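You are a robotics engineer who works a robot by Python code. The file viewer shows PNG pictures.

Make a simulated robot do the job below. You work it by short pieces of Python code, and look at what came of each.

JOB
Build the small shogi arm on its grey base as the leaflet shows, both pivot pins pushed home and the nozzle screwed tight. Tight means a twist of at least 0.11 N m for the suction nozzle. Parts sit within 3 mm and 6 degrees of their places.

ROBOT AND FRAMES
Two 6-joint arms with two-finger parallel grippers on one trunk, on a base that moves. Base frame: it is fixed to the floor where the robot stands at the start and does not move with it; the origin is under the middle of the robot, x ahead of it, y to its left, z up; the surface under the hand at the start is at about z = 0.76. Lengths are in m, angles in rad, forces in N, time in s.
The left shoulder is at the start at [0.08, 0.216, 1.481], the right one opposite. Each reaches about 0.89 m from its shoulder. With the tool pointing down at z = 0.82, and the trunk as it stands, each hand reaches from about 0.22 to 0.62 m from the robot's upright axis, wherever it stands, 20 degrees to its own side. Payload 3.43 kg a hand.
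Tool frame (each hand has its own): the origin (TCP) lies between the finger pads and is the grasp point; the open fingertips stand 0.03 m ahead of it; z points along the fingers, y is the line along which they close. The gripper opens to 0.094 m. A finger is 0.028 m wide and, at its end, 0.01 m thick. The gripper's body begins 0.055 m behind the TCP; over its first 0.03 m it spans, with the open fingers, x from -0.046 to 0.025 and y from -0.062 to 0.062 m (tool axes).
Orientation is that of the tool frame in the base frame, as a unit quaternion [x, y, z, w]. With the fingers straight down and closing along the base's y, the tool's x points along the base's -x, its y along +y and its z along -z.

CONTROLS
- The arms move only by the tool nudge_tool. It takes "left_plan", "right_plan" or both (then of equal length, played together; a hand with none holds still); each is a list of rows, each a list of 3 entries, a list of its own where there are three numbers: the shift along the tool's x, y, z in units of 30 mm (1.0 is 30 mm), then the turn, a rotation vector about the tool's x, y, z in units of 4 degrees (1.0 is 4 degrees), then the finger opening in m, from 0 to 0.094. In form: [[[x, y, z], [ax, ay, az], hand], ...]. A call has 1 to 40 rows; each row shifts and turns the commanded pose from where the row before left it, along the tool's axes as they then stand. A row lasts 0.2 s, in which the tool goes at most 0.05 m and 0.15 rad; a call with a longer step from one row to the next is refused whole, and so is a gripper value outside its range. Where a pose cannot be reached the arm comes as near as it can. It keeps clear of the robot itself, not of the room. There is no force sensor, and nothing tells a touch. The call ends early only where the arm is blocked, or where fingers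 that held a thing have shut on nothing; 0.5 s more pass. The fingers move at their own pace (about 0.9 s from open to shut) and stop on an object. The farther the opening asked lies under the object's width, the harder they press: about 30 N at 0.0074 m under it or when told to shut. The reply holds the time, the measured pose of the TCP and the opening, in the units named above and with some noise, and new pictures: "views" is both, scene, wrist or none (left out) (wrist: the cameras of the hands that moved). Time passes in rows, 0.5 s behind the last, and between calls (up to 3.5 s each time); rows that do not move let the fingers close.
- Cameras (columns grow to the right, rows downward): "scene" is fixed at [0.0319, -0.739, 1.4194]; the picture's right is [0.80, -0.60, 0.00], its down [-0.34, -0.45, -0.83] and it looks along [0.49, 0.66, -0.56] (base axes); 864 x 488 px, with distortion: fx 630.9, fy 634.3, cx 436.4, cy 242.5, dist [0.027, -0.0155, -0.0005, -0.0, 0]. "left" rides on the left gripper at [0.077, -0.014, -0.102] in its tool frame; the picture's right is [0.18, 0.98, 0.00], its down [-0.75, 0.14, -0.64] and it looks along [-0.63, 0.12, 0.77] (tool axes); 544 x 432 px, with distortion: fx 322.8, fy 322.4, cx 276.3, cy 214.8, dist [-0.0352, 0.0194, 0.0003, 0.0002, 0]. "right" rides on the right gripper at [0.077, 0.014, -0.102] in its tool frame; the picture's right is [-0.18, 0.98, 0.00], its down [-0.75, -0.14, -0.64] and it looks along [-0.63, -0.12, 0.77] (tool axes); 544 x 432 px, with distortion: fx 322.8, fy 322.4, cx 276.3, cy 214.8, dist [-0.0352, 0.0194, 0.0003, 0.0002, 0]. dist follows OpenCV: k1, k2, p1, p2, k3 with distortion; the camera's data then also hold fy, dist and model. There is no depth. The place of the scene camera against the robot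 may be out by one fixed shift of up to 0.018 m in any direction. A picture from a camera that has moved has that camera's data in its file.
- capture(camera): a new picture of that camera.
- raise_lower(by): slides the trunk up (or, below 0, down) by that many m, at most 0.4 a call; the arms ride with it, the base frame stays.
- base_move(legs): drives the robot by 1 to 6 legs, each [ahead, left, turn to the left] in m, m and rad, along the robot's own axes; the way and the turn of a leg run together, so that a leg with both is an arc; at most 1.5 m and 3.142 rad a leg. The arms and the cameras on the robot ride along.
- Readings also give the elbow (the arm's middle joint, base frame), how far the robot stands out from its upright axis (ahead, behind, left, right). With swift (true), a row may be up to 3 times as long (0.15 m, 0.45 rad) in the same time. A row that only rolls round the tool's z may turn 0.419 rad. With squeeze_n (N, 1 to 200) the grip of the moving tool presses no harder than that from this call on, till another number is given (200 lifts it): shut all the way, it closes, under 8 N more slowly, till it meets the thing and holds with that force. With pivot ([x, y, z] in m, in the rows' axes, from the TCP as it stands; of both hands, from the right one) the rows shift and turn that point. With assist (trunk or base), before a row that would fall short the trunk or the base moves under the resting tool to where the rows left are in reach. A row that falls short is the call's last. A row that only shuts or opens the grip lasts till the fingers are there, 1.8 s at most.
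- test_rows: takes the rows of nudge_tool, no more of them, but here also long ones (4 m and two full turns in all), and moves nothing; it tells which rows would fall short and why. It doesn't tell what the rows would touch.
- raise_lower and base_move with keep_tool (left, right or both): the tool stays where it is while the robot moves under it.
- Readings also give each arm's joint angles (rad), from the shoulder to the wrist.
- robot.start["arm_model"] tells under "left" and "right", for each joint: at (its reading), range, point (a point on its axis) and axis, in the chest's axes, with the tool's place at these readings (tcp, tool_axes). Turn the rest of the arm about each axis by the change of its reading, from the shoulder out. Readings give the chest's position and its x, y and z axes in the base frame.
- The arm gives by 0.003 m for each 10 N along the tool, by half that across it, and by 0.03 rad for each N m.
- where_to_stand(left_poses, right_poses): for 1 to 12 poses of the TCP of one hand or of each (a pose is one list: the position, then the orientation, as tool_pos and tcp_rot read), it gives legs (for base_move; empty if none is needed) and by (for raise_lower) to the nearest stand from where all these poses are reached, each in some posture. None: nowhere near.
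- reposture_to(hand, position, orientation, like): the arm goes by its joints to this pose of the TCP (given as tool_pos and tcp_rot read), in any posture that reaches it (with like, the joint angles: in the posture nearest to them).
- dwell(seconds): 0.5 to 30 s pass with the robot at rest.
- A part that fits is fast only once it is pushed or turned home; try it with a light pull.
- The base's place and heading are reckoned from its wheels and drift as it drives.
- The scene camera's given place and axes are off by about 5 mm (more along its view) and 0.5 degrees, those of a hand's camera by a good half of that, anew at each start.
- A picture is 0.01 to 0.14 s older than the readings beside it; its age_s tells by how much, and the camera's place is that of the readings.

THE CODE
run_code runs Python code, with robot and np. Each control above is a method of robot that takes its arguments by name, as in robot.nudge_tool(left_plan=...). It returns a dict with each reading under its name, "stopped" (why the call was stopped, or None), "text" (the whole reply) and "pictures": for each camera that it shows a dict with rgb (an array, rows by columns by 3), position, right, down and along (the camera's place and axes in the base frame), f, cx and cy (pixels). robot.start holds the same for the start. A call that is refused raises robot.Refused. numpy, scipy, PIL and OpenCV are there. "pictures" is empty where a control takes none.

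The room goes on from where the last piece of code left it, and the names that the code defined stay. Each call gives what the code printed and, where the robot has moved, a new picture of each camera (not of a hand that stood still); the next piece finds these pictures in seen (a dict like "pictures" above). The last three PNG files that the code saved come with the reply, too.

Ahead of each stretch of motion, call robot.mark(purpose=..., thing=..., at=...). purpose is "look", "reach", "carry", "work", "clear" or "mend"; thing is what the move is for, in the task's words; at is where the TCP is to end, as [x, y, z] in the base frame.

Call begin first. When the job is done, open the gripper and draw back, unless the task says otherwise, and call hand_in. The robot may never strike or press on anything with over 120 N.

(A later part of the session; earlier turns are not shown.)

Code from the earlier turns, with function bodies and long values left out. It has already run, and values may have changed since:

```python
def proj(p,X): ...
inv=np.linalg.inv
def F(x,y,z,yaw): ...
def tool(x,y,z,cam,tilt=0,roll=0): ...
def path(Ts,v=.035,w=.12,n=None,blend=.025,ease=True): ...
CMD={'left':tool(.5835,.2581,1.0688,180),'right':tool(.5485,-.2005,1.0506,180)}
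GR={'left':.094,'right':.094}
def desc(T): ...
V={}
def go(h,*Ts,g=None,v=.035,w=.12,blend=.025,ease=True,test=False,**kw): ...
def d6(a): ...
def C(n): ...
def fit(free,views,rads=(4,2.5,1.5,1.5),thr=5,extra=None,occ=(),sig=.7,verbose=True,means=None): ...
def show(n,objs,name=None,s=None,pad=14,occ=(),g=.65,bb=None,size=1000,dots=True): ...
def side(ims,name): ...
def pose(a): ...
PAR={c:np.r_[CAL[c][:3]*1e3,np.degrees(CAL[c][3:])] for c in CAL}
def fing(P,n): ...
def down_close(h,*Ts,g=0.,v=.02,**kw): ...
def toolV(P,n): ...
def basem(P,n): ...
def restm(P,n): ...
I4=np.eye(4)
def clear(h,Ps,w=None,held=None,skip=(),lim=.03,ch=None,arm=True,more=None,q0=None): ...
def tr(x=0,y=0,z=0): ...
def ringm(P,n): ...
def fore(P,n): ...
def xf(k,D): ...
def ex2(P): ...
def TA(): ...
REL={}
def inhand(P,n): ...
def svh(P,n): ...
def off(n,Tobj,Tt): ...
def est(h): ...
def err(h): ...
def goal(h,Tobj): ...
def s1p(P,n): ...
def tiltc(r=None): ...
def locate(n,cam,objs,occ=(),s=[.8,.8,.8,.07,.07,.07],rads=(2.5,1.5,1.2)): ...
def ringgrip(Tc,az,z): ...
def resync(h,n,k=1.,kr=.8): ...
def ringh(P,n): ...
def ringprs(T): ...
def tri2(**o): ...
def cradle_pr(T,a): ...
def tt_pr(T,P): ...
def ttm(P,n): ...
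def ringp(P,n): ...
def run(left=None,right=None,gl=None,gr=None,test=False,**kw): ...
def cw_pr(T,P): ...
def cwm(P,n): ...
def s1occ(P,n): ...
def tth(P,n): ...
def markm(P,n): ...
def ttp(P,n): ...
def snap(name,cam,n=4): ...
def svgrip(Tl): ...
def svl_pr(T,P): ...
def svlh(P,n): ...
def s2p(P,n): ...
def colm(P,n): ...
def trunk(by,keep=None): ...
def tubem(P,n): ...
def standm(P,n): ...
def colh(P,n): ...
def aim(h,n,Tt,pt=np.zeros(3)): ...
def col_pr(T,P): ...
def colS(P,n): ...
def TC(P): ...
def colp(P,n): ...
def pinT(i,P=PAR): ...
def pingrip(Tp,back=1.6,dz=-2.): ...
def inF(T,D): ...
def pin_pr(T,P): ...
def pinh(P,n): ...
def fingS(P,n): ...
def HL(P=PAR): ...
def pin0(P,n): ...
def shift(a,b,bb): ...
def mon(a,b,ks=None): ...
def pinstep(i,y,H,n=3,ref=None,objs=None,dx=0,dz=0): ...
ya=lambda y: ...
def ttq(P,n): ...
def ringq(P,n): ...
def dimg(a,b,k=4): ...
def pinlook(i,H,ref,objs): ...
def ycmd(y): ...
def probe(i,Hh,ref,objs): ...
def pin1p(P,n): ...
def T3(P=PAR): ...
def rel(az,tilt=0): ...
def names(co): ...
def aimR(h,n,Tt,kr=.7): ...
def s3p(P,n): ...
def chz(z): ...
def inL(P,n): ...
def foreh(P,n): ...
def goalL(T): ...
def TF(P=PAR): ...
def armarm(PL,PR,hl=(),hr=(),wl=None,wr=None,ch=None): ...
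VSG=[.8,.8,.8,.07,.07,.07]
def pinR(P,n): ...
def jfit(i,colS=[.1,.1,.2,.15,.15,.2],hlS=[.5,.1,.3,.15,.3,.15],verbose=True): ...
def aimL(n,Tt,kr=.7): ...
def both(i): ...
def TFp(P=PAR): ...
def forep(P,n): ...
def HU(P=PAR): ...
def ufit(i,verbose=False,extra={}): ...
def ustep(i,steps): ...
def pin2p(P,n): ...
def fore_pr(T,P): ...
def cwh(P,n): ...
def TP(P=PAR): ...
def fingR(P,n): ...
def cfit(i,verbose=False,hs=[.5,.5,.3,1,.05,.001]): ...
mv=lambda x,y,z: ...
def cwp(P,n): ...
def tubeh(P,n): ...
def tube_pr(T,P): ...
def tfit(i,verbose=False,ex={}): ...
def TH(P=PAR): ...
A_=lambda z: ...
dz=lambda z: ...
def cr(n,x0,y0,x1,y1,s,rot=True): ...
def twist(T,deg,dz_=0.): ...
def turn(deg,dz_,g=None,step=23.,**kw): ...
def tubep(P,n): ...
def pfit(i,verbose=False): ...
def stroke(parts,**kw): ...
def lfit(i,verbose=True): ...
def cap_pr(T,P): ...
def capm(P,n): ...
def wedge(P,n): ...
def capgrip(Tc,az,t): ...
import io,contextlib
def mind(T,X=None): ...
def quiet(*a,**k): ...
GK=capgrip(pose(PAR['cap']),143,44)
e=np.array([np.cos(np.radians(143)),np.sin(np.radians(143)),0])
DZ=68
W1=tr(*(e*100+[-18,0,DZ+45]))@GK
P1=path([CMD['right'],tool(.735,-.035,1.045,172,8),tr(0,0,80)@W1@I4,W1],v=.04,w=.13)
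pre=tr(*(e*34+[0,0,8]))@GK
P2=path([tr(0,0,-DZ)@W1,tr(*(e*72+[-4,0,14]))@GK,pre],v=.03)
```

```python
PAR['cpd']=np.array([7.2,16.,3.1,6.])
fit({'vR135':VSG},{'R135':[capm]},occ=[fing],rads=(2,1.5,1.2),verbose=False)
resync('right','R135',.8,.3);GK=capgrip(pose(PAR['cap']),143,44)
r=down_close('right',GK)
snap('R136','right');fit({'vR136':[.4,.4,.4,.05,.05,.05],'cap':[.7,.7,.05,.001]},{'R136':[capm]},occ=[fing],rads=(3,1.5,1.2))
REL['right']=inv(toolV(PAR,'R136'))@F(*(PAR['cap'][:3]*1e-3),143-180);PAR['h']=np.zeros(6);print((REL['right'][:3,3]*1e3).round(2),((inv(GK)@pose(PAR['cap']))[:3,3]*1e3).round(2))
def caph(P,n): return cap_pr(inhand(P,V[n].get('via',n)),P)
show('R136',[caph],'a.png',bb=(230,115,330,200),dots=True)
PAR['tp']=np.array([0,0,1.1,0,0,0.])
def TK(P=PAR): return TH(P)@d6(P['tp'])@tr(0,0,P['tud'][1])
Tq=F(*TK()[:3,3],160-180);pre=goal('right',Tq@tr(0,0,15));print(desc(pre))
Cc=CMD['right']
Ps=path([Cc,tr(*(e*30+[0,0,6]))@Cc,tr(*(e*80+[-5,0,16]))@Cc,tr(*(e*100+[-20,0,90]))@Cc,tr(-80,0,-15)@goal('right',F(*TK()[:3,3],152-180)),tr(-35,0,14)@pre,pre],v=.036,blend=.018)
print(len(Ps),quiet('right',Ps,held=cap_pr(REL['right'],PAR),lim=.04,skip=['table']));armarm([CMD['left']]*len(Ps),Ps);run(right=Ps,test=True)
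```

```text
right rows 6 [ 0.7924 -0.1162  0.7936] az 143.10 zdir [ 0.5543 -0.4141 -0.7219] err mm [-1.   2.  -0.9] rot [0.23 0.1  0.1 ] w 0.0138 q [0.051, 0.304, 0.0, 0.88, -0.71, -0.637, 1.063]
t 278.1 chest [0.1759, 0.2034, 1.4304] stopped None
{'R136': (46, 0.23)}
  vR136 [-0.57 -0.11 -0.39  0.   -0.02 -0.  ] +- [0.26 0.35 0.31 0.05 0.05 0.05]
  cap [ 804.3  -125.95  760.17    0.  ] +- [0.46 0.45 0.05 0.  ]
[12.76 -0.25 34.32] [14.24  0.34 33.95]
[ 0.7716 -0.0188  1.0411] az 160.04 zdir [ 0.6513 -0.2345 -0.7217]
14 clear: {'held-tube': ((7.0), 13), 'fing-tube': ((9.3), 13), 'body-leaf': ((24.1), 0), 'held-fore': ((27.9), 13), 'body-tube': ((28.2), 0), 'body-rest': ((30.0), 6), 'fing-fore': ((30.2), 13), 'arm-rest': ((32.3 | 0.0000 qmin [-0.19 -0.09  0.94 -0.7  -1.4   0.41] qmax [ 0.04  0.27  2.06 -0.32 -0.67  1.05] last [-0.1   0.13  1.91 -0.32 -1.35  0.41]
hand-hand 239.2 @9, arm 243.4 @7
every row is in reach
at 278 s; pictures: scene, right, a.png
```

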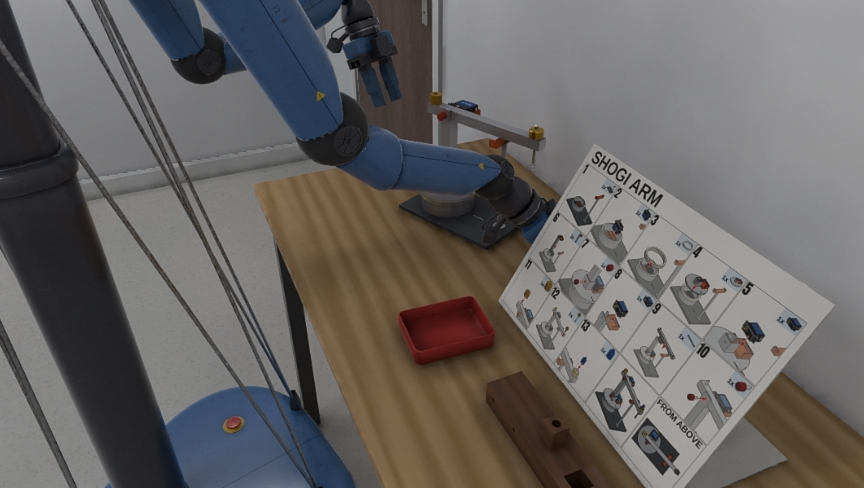

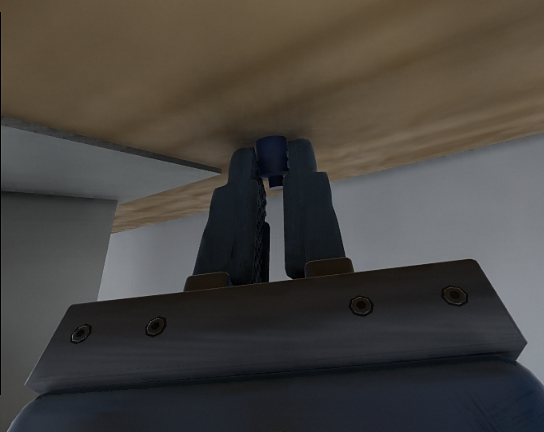

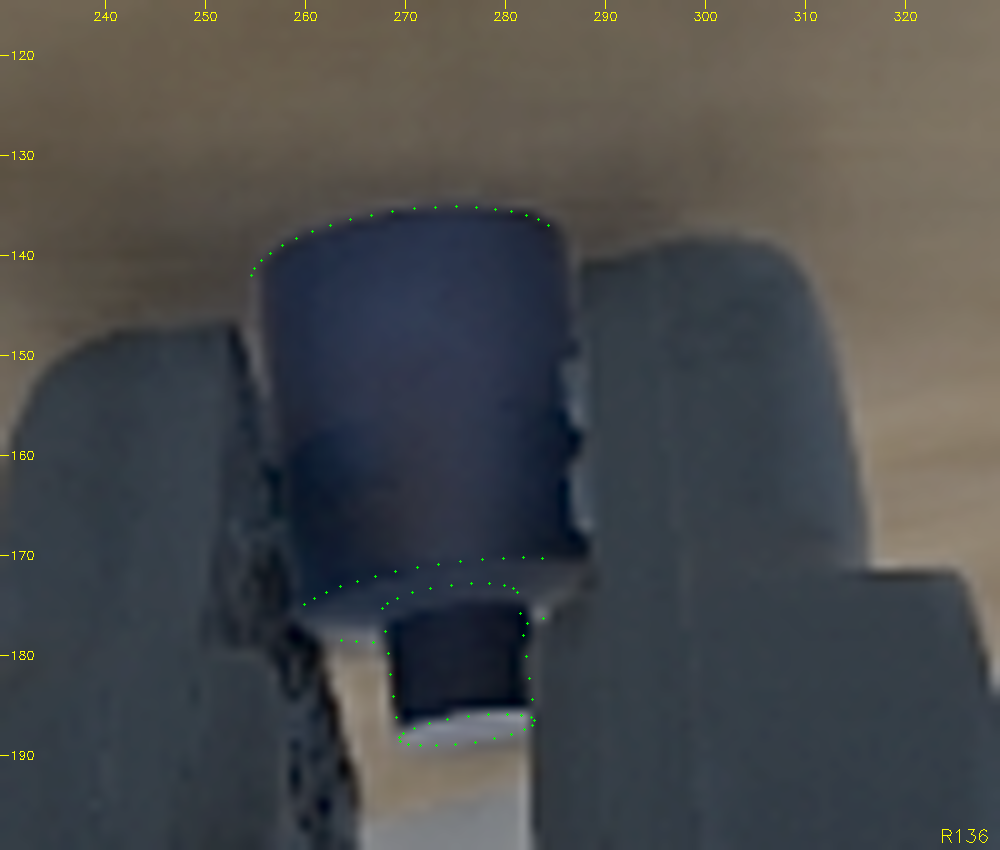

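```python
def pinchT(y=13.3): 
    c=pose(PAR['ttp']);return c@tool(-.0087,y*1e-3,.989-c[2,3],180,25)
preP=tr(0,0,52)@pinchT(14.5)
PL=path([CMD['left'],tr(5,-30,45)@CMD['left'],preP],n=len(Ps))
print(quiet('left',PL,w=.05,lim=.04));print(quiet('left',[preP,tr(0,0,20)@pinchT(15),pinchT(15)],w=.094,lim=.04));d=armarm(PL,Ps,wl=.094);assert d>.03
robot.mark(purpose='carry',thing='blue cap (leaflet step 13)',at=goal('right',Tq)[:3,3].tolist())
r=run(left=PL+[PL[-1]],right=Ps+[Ps[-1]],gl=.094)
both(137);snap('S137','scene',12);V['S137']['via']='R137'
def kfit(i,verbose=False,hs=[1,.2,.3,.1,1,.001]):
    L_,R_='L%d'%i,'R%d'%i
    fit({'v'+L_:VSG,'v'+R_:VSG,'colp':[.03,.03,.03,.3,.3,.2],'fp':[.2,.15,.03,.1,.05,.3],'tp':[.05,.05,.2,.1,.1,.001],'h':hs},{R_:[restm,forep,caph,tubep,basem],L_:[colp,s3p,forep,restm,caph,tubep,basem]},occ=[fing,fingR,pin2p,cwp],rads=(3,2,1.5,1.2),verbose=verbose)
    D=inv(TK())@inhand(PAR,R_)
    print(i,'cap-stud',(D[:3,3]*1e3).round(2),'axis',np.degrees(D[:2,2]).round(2),'act-cmd',((toolV(PAR,R_)-CMD['right'])[:3,3]*1e3).round(2),tiltc(),'\n   col',PAR['colp'].round(2),'fp',PAR['fp'].round(2),'h',PAR['h'].round(2),'tp',PAR['tp'].round(2))
kfit(137,True)
show('R137',[forep,caph,tubep],'a.png',bb=(215,50,335,200),dots=True)
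u,v=proj(C('L137'),TK()[:3,3][None])[0].astype(int)
side([show('L137',[forep,caph,tubep],bb=(u-30,v-25,u+30,v+50),size=700,dots=True),show('S137',[forep,caph,tubep],bb=(517,100,557,150),size=700,dots=True)],'b.png')
```

```text
clear: {'fing-cw': ((9.3), 10), 'fing-fore': ((19.8), 10), 'fing-col': ((24.1), 12), 'fing-s3': ((27.6), 13), 'fing-p2': ((30.1), 13)} | 0.0000 qmin [-0.3   0.25  1.5   0.39 -1.9  -1.24] qmax [-0.01  0.5   1.75  0.45 -1.76 -0.96] last [-0.3   0.5   1.5   0.39 -1.76 -0.96]
clear: {'fing-col': ((4.9), 2), 'fing-p2': ((6.1), 2), 'fing-s3': ((9.0), 2), 'fing-cw': ((23.5), 2), 'fing-fore': ((24.5), 2), 'body-cw': ((30.1), 2), 'body-fore': ((37.3), 2)} | 0.0000 qmin [-0.3   0.46  1.39  0.38 -1.76 -1.01] qmax [-0.3   0.5   1.5   0.39 -1.63 -0.96] last [-0.3   0.46  1.39  0.38 -1.63 -1.01]
hand-hand 98.1 @13, arm 121.9 @13
left rows 15 [0.7579 0.184  1.0393] az 101.36 zdir [ 0.0866 -0.412  -0.9071] err mm [-0.3  0.8 -1.7] rot [ 0.15 -0.21  0.28] w 0.0938 q [-0.304, 0.489, 0.0, 1.51, 0.386, -1.763, -0.953]
right rows 15 [ 0.7717 -0.0183  1.0406] az 160.12 zdir [ 0.6497 -0.2314 -0.7242] err mm [ 0.1  0.5 -0.5] rot [0.17 0.15 0.08] w 0.0138 q [-0.108, 0.134, 0.0, 1.913, -0.316, -1.351, 0.419]
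t 281.3 chest [0.1761, 0.2034, 1.4304] stopped None
{'R137': (353, 0.21), 'L137': (808, 0.24)}
  vL137 [-0.4  -0.97 -0.63 -0.04  0.12  0.11] +- [0.23 0.26 0.17 0.05 0.04 0.05]
  vR137 [-0.3   0.06  0.51  0.07  0.06 -0.07] +- [0.21 0.24 0.3  0.07 0.06 0.05]
  colp [-0.21 -0.28  2.98 -0.97 -0.18 -0.59] +- [0.03 0.03 0.03 0.06 0.06 0.11]
  fp [ 0.01  0.19  0.7  -0.    0.3  -0.1 ] +- [0.11 0.06 0.03 0.09 0.04 0.1 ]
  tp [ 0.04 -0.05  1.15  0.08  0.04  0.  ] +- [0.05 0.05 0.08 0.1  0.1  0.  ]
  h [ 0.25  0.03 -0.07  0.   -0.04 -0.  ] +- [0.52 0.11 0.15 0.1  0.71 0.  ]
137 cap-stud [-0.22  0.82 12.89] axis [-0.02 -0.65] act-cmd [ 0.07  0.71 -1.17] [4. 0.] 
   col [-0.21 -0.28  2.98 -0.97 -0.18 -0.59] fp [ 0.01  0.19  0.7  -0.    0.3  -0.1 ] h [ 0.25  0.03 -0.07  0.   -0.04 -0.  ] tp [ 0.04 -0.05  1.15  0.08  0.04  0.  ]
at 281 s; pictures: scene, right, left, a.png, b.png
```

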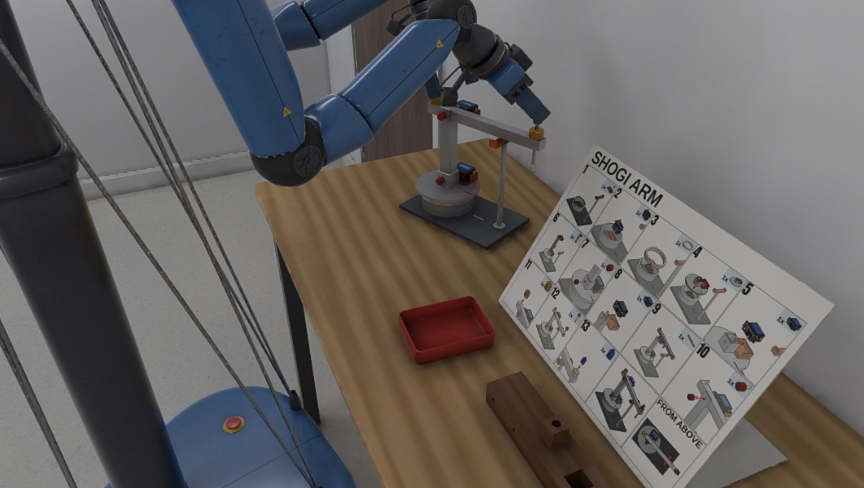

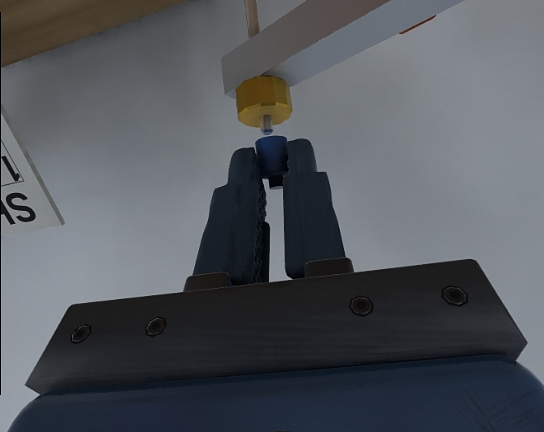

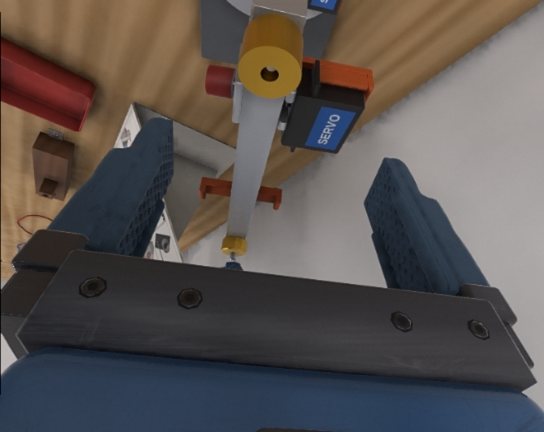

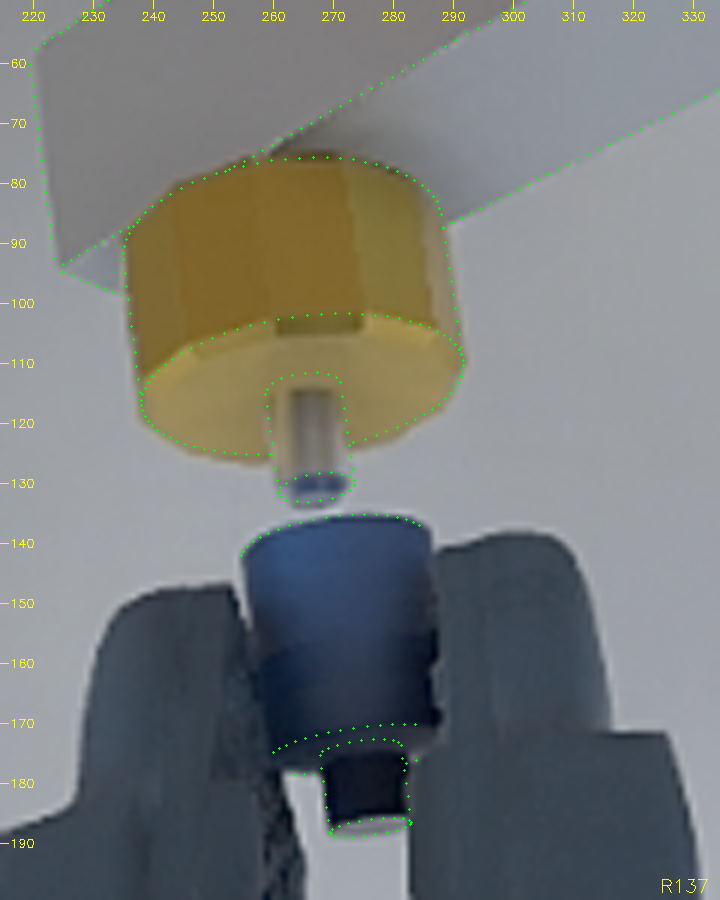

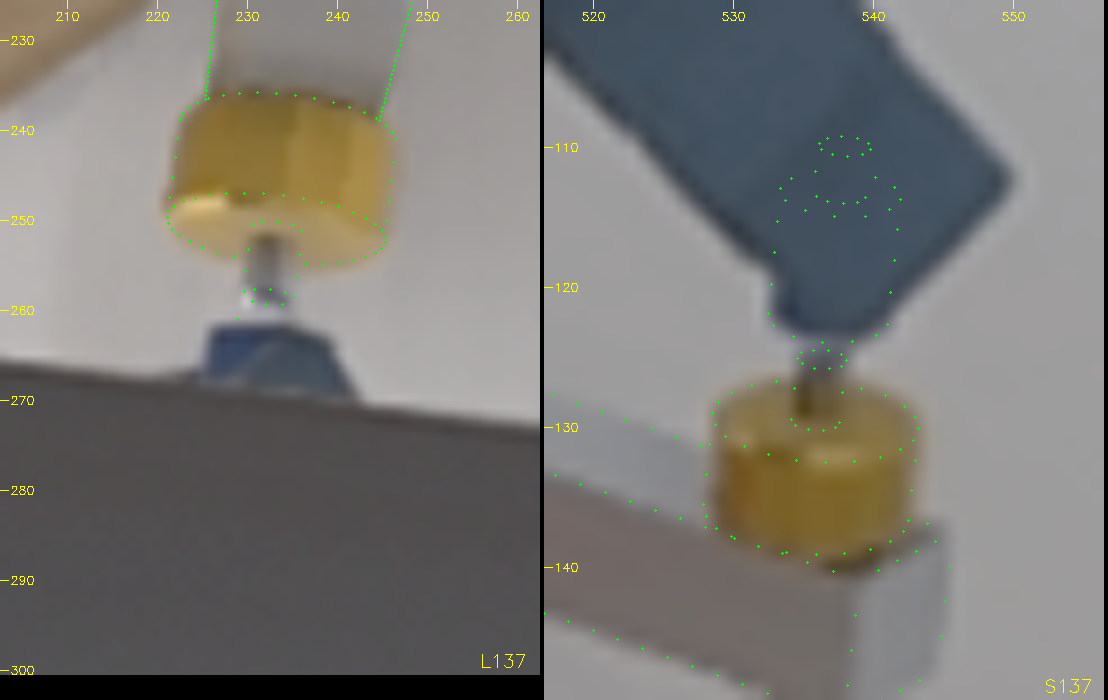

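```python
import inspect
print(PAR['tud'],GR)
Tt=aim('right','R137',TK()@tr(0,0,9.0))
print((Tt-CMD['right'])[:3,3]*1e3)
robot.mark(purpose='carry',thing='blue cap (leaflet step 13)',at=[float(x) for x in aim('right','R137',TK())[:3,3]])
r=go('right',Tt,v=.003)
both(138);kfit(138)
show('R138',[caph,tubep],'a.png',size=900);show('L138',[caph,tubep],'b.png',size=900)
```

```text
[12.547  11.9826  2.95    8.      3.7    60.    ] {'left': 0.094, 'right': 0.0}
[-0.8245 -0.3686 -3.8763]
right rows 4 [ 0.7707 -0.018   1.0369] az 160.02 zdir [ 0.6493 -0.232  -0.7242] err mm [-0.   1.2 -0.3] rot [ 0.21  0.15 -0.02] w 0.0138 q [-0.106, 0.129, 0.0, 1.904, -0.316, -1.337, 0.421]
t 282.4 chest [0.1758, 0.2033, 1.4304] stopped None
138 cap-stud [0.72 0.6  8.28] axis [-0.12 -0.6 ] act-cmd [ 0.65 -0.13 -2.05] [ 2. -1.] 
   col [-0.22 -0.29  2.96 -0.94 -0.15 -0.5 ] fp [ 0.13  0.24  0.7   0.11  0.32 -0.16] h [ 0.33  0.03 -0.09  0.01 -0.1   0.  ] tp [ 0.07 -0.08  1.19  0.14  0.06  0.  ]
at 282 s; pictures: scene, right, a.png, b.png
```

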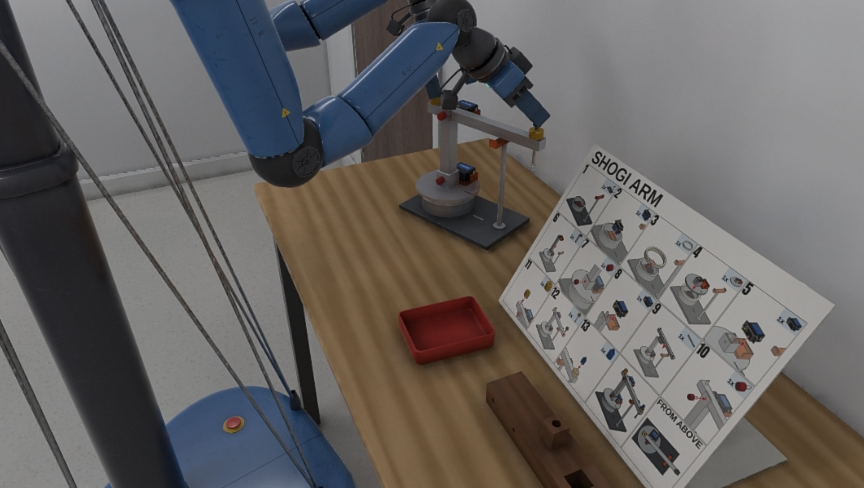

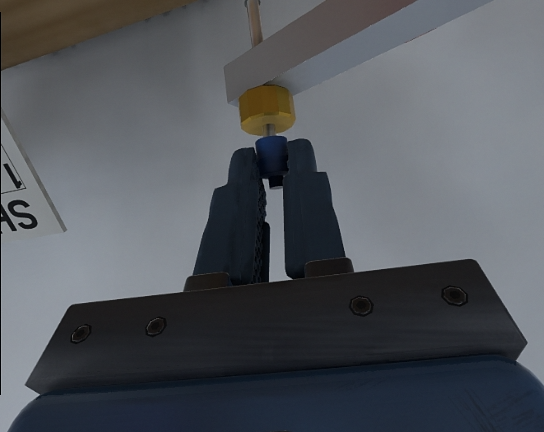

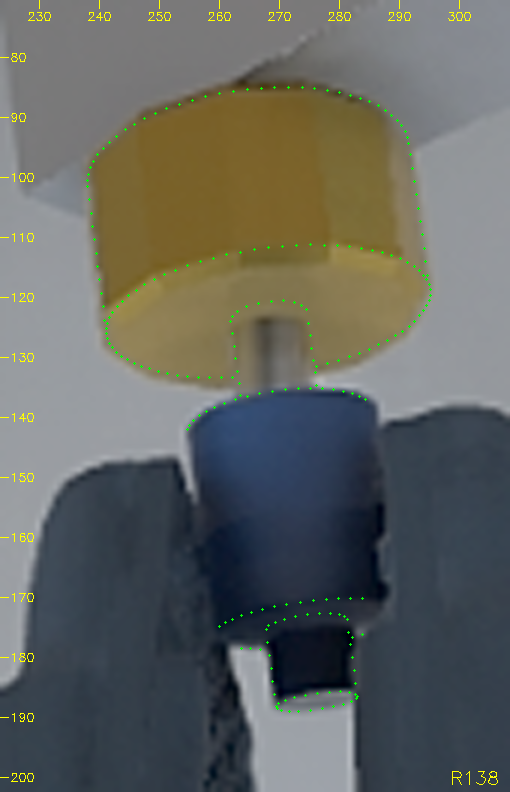

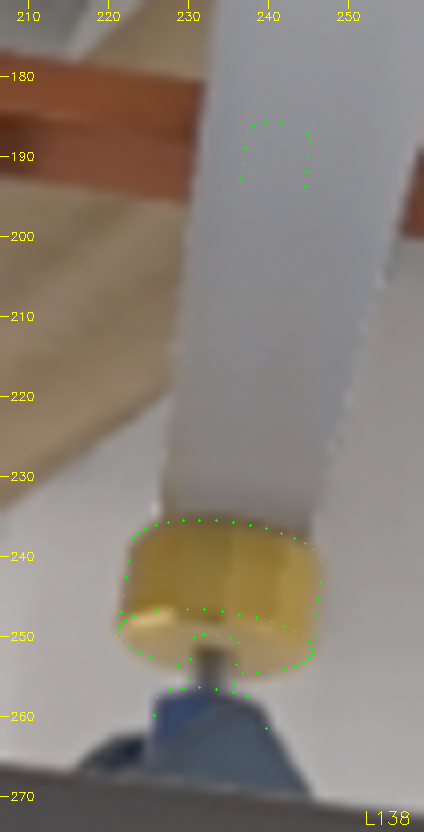

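```python
T1=aim('right','R138',TK()@tr(0,0,8.3));T2=aim('right','R138',TK()@tr(0,0,4.5))
Ps=[T1]+path([T1,T2],v=.0012,ease=False)
r=run(right=Ps)
both(139);kfit(139)
show('R139',[caph,tubep],'a.png',size=900);show('L139',[caph,tubep],'b.png',size=900)
```

```text
right rows 5 [ 0.7706 -0.018   1.0323] az 160.02 zdir [ 0.6493 -0.232  -0.7242] err mm [ 0.6  0.6 -1.1] rot [ 0.21  0.15 -0.02] w 0.0138 q [-0.106, 0.124, 0.0, 1.899, -0.316, -1.326, 0.426]
t 283.7 chest [0.1759, 0.2034, 1.4304] stopped None
139 cap-stud [0.74 0.37 4.53] axis [-0.07 -0.59] act-cmd [ 1.05 -0.52 -1.75] [2. 0.] 
   col [-0.22 -0.29  2.96 -0.99 -0.25 -0.53] fp [ 0.16  0.24  0.7   0.19  0.33 -0.12] h [ 0.45  0.04 -0.13  0.01 -0.11  0.  ] tp [ 0.11 -0.13  1.11  0.18  0.1   0.  ]
at 284 s; pictures: scene, right, a.png, b.png
```

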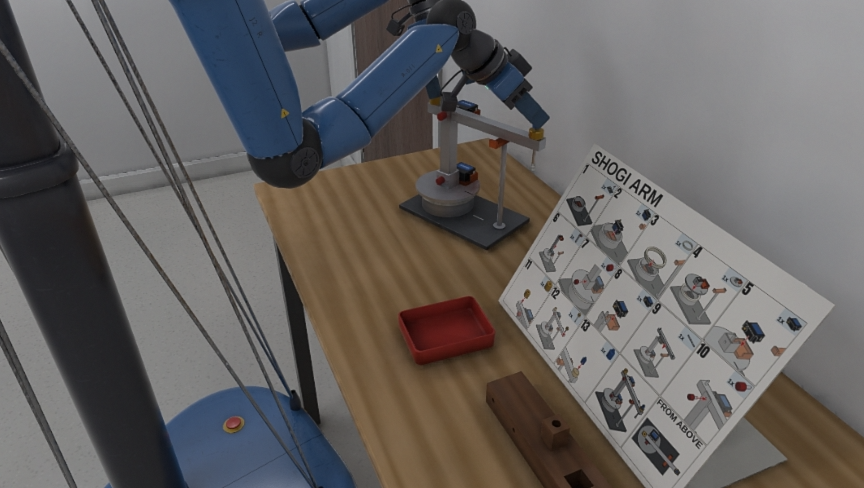

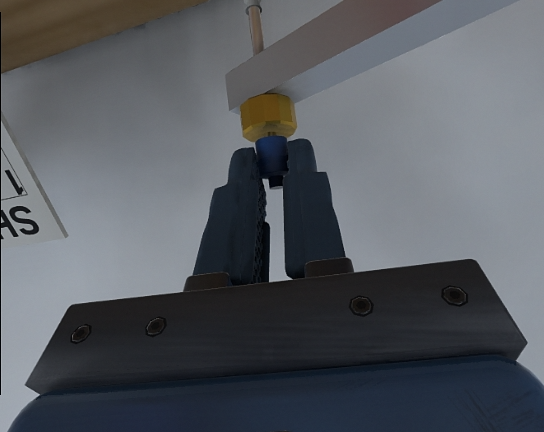

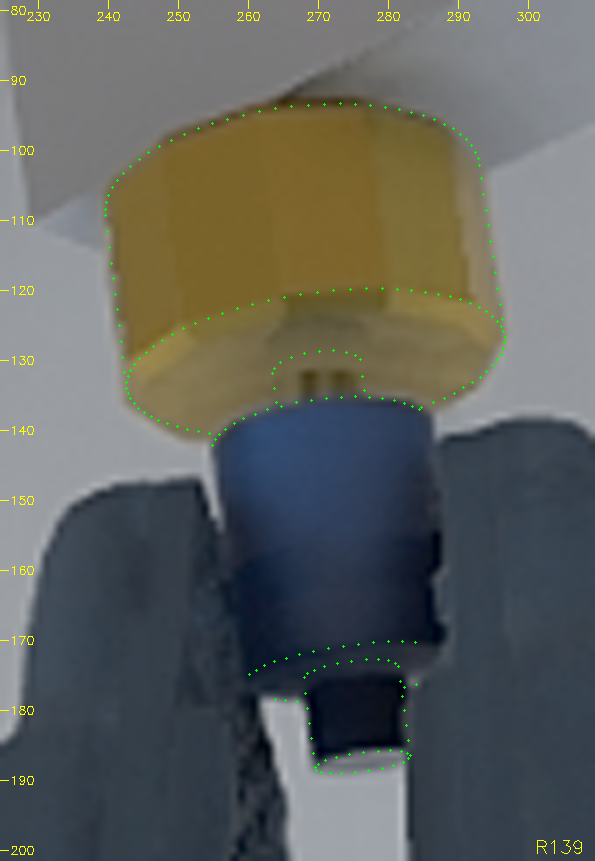

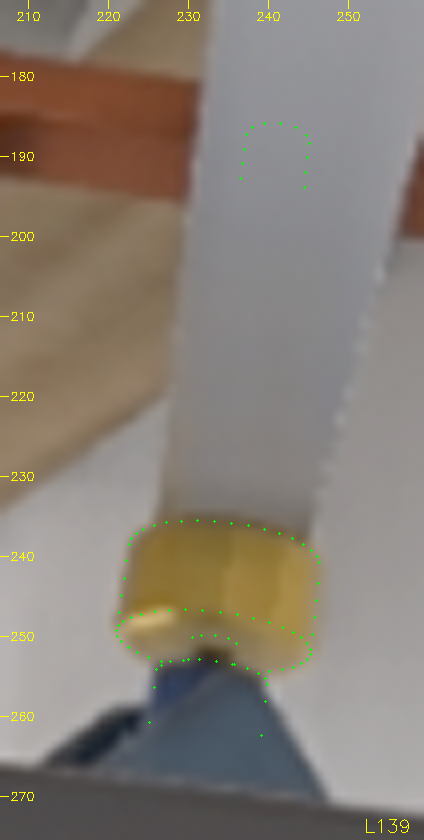

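```python
T2=aim('right','R139',TK()@tr(0.4,0.2,-1.5))
robot.mark(purpose='work',thing='blue cap (leaflet step 13)',at=[float(x) for x in T2[:3,3]])
r=run(right=path([CMD['right'],T2],v=.0012,ease=False))
both(140);kfit(140)
show('R140',[caph,tubep],'a.png',size=900);show('L140',[caph,tubep],'b.png',size=900)
```

```text
right rows 6 [ 0.7718 -0.018   1.0294] az 160.03 zdir [ 0.652  -0.2324 -0.7217] err mm [2.1 0.3 2. ] rot [ 0.17 -0.06 -0.01] w 0.0138 q [-0.108, 0.119, 0.0, 1.888, -0.319, -1.309, 0.431]
t 285.0 chest [0.1753, 0.2032, 1.4304] stopped None
140 cap-stud [1.17 0.77 0.78] axis [-0.28 -0.56] act-cmd [ 1.51 -1.39 -0.01] [-2. -1.] 
   col [-0.23 -0.29  2.95 -0.9  -0.21 -0.6 ] fp [ 0.07  0.3   0.71  0.23  0.37 -0.07] h [ 0.18  0.05 -0.05  0.02 -0.02  0.  ] tp [ 0.15 -0.15  1.    0.21  0.15  0.  ]
at 285 s; pictures: scene, right, a.png, b.png
```

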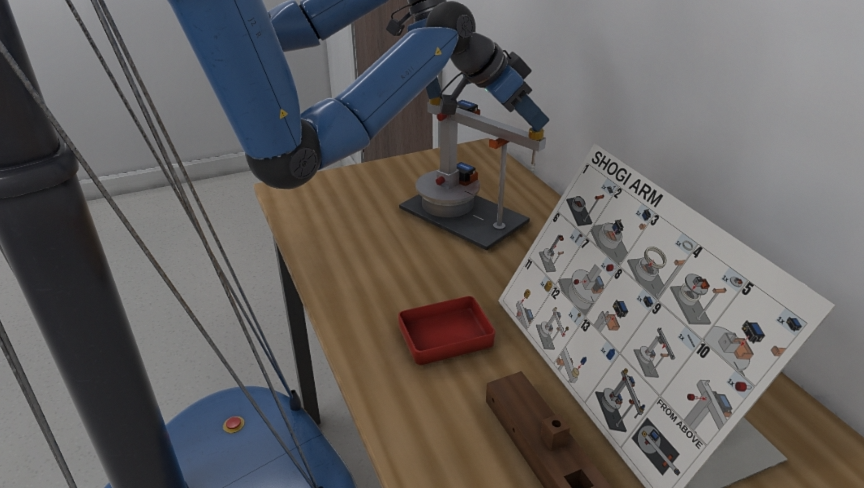

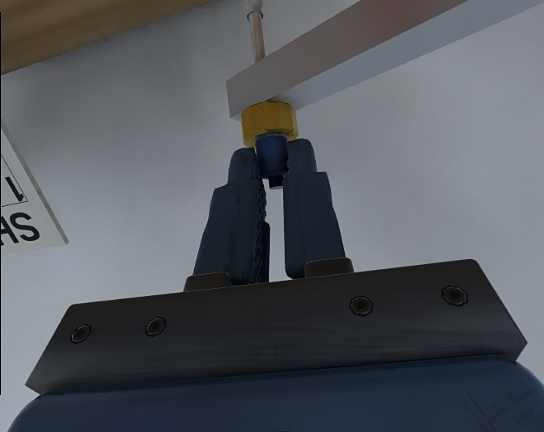

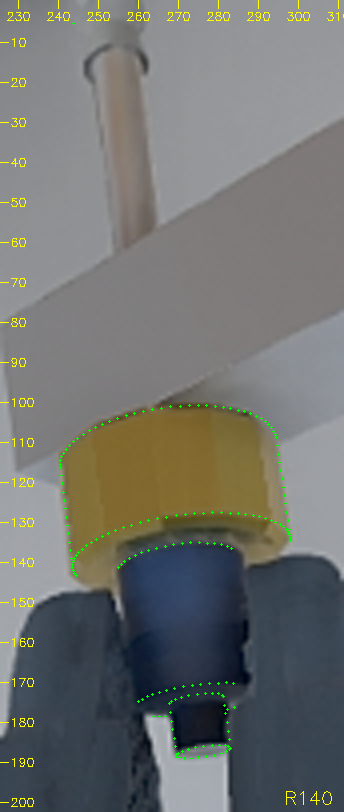

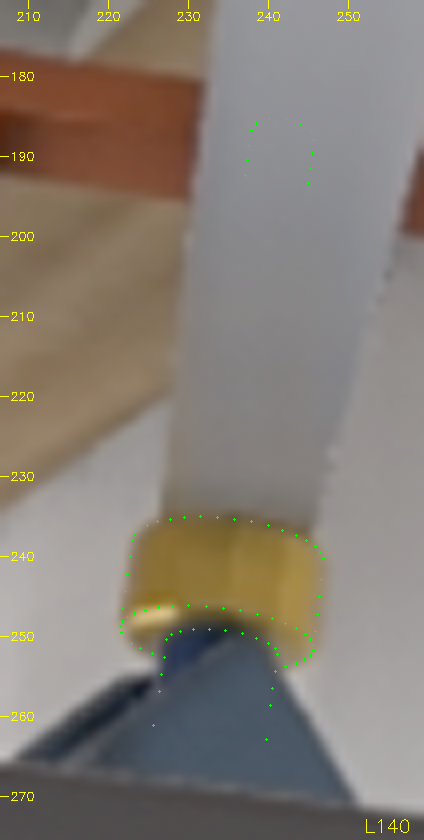

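```python
show('R140',[],'c.png',size=800,bb=(235,95,305,195),dots=False)
d=TK()[:3,:3]@np.array([-.3,-.2,-2.2])
T3=tr(*d)@CMD['right']
r=run(right=path([CMD['right'],T3],v=.0012,ease=False))
both(141);kfit(141)
show('R141',[],'a.png',size=800,bb=(235,95,305,195),dots=False);show('L141',[caph,tubep],'b.png',size=900)
```

```text
right rows 2 [ 0.7713 -0.0181  1.029 ] az 159.91 zdir [ 0.6553 -0.2339 -0.7182] err mm [ 1.9 -0.1  3.8] rot [ 0.16 -0.36 -0.13] w 0.0138 q [-0.108, 0.115, 0.0, 1.888, -0.321, -1.302, 0.436]
t 285.5 chest [0.1746, 0.2032, 1.4309] stopped None
Traceback (most recent call last):
  File "code177", line 5, in <module>
    both(141);kfit(141)
              ~~~~^^^^^
  File "code172", line 11, in kfit
    fit({'v'+L_:VSG,'v'+R_:VSG,'colp':[.03,.03,.03,.3,.3,.2],'fp':[.2,.15,.03,.1,.05,.3],'tp':[.05,.05,.2,.1,.1,.001],'h':hs},{R_:[restm,forep,caph,tubep,basem],L_:[colp,s3p,forep,restm,caph,tubep,basem]},occ=[fing,fingR,pin2p,cwp],rads=(3,2,1.5,1.2),verbose=verbose)
    ~~~^^^^^^^^^^^^^^^^^^^^^^^^^^^^^^^^^^^^^^^^^^^^^^^^^^^^^^^^^^^^^^^^^^^^^^^^^^^^^^^^^^^^^^^^^^^^^^^^^^^^^^^^^^^^^^^^^^^^^^^^^^^^^^^^^^^^^^^^^^^^^^^^^^^^^^^^^^^^^^^^^^^^^^^^^^^^^^^^^^^^^^^^^^^^^^^^^^^^^^^^^^^^^^^^^^^^^^^^^^^^^^^^^^^^^^^^^^^^^^^^^^^^^^^^^^^^^^^^^^^^
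  File "code117", line 5, in s3p
    def s3p(P,n): return svl_pr(T3(P)@d6(P['s3p']),P)
                                ~~^^^
TypeError: 'numpy.ndarray' object is not callable
at 286 s; pictures: scene, c.png
```

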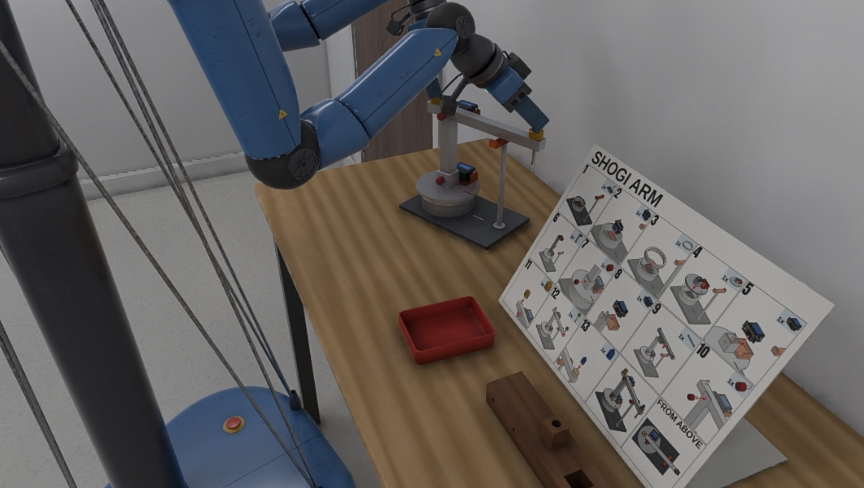

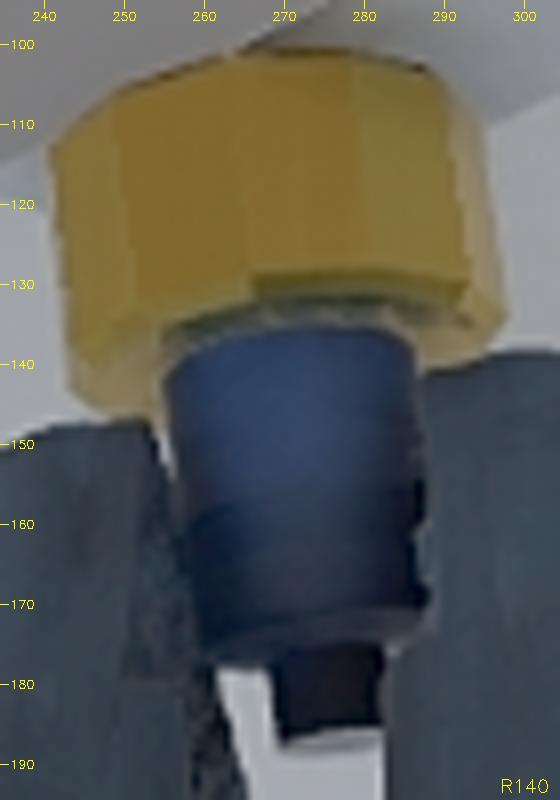

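```python
def T3(P=PAR): return TC(P)@tr(10,33.4,140.5)
kfit(141)
show('R141',[],'a.png',size=800,bb=(235,95,305,195),dots=False);show('L141',[caph,tubep],'b.png',size=900)
```

```text
141 cap-stud [1.15 0.71 0.7 ] axis [-0.58 -0.71] act-cmd [ 1.4  -2.38  1.36] [-5. -2.] 
   col [-0.24 -0.29  2.94 -1.   -0.09 -0.63] fp [ 0.31  0.38  0.72  0.35  0.44 -0.25] h [ 0.06  0.08 -0.    0.02  0.04  0.  ] tp [ 0.18 -0.18  1.02  0.25  0.2   0.  ]
at 286 s; pictures: a.png, b.png
```

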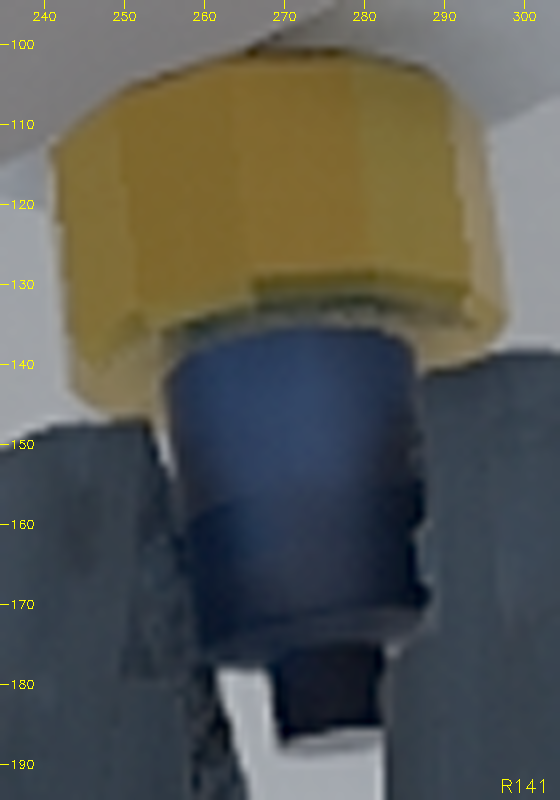

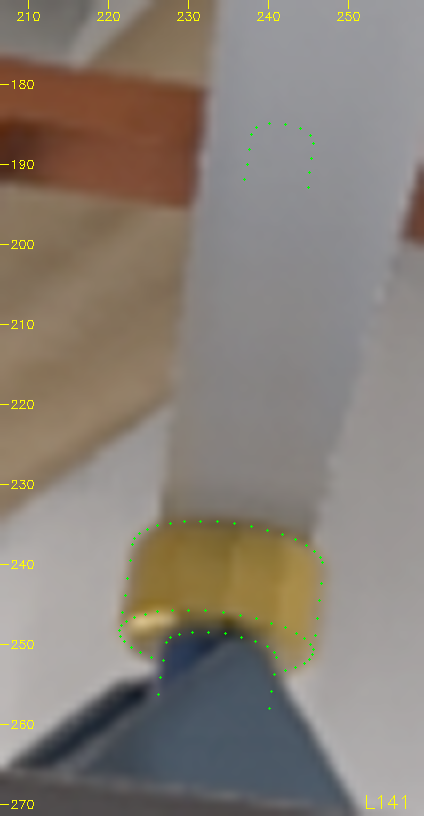

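```python
Tpress=CMD['right'].copy()
Tpull=tr(0,0,5.3)@CMD['right']
r=run(right=path([CMD['right'],Tpull],v=.0015,ease=False))
both(142)
fit({'vL142':VSG,'vR142':VSG,'fp':[.2,.15,.03,.1,1.,.3]},{'R142':[restm,forep,tubep,basem],'L142':[colp,s3p,forep,restm,tubep,basem]},occ=[fing,fingR,pin2p,cwp,caph],rads=(4,3,2,1.5),verbose=False)
kfit(142)
show('R142',[],'a.png',size=800,bb=(235,95,305,195),dots=False);show('L142',[caph,tubep],'b.png',size=900)
```

```text
right rows 4 [ 0.7702 -0.0183  1.0309] az 160.08 zdir [ 0.6493 -0.2332 -0.7239] err mm [ 0.8 -0.3  0.4] rot [0.06 0.17 0.04] w 0.0138 q [-0.11, 0.122, 0.0, 1.894, -0.321, -1.321, 0.428]
t 287.2 chest [0.1765, 0.2022, 1.4306] stopped None
142 cap-stud [0.87 0.5  3.12] axis [0.28 0.01] act-cmd [ 1.55 -0.67  1.23] [ 4. -2.] 
   col [-0.25 -0.3   2.93 -0.83 -0.35 -0.59] fp [-0.12  0.44  0.71  0.38 -0.06 -0.03] h [ 0.08  0.12 -0.02  0.02  0.06  0.  ] tp [ 0.18 -0.18  1.02  0.25  0.21  0.  ]
at 287 s; pictures: scene, a.png, b.png
```

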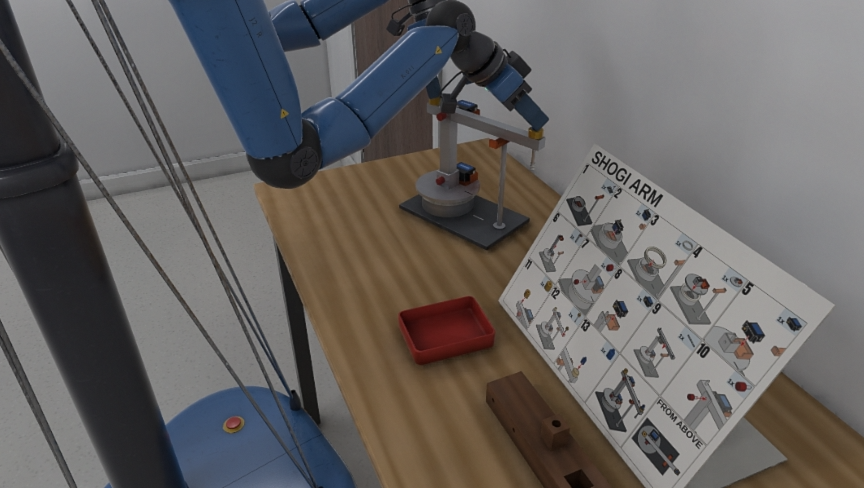

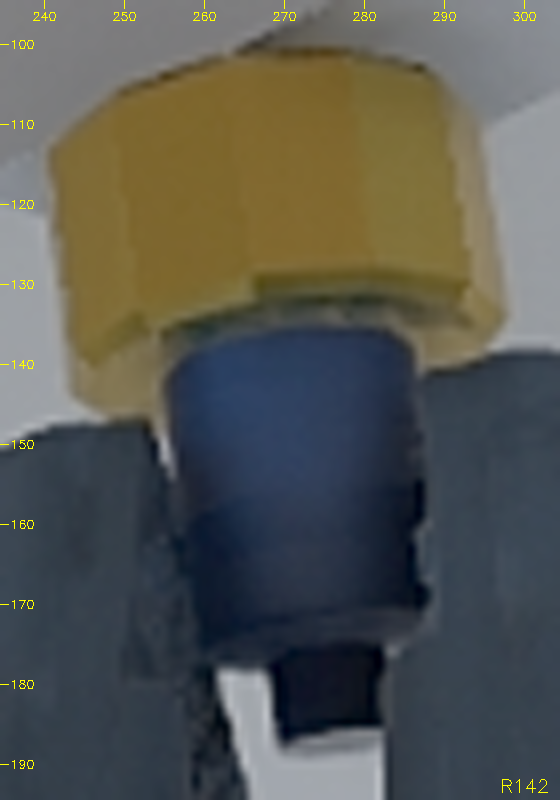

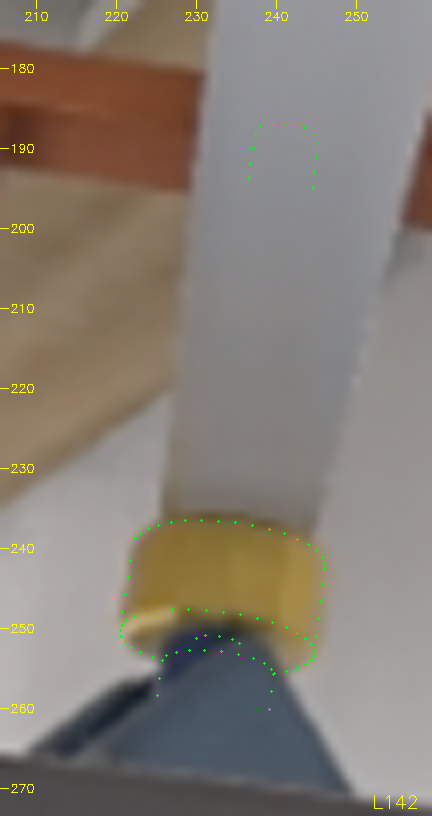

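```python
show('R142',[caph,tubep,forep,restm],'a.png',size=1100)
from PIL import Image
def im(n): return V[n]['rgb'] if 'rgb' in V[n] else V[n]['img']
print(V['R141'].keys())
a_=im('R141').astype(float).mean(2);b_=im('R142').astype(float).mean(2)
c_=np.dstack([a_,b_,b_]).clip(0,255)
Image.fromarray((255*(c_/255)**.7).astype('uint8')).resize((1088,864),Image.BICUBIC).save('b.png')
a_=im('L141').astype(float).mean(2);b_=im('L142').astype(float).mean(2)
c_=np.dstack([a_,b_,b_]).clip(0,255)
Image.fromarray((255*(c_/255)**.7).astype('uint8')).resize((1088,864),Image.BICUBIC).save('c.png')
```

```text
dict_keys(['position', 'right', 'down', 'along', 'f', 'cx', 'cy', 'fy', 'dist', 'model', 'age_s', 'rgb', 'r', 'cam', 'st', 'cmd', 'viaL', 'bt', 'bk', 'g'])
at 287 s; pictures: a.png, b.png, c.png
```

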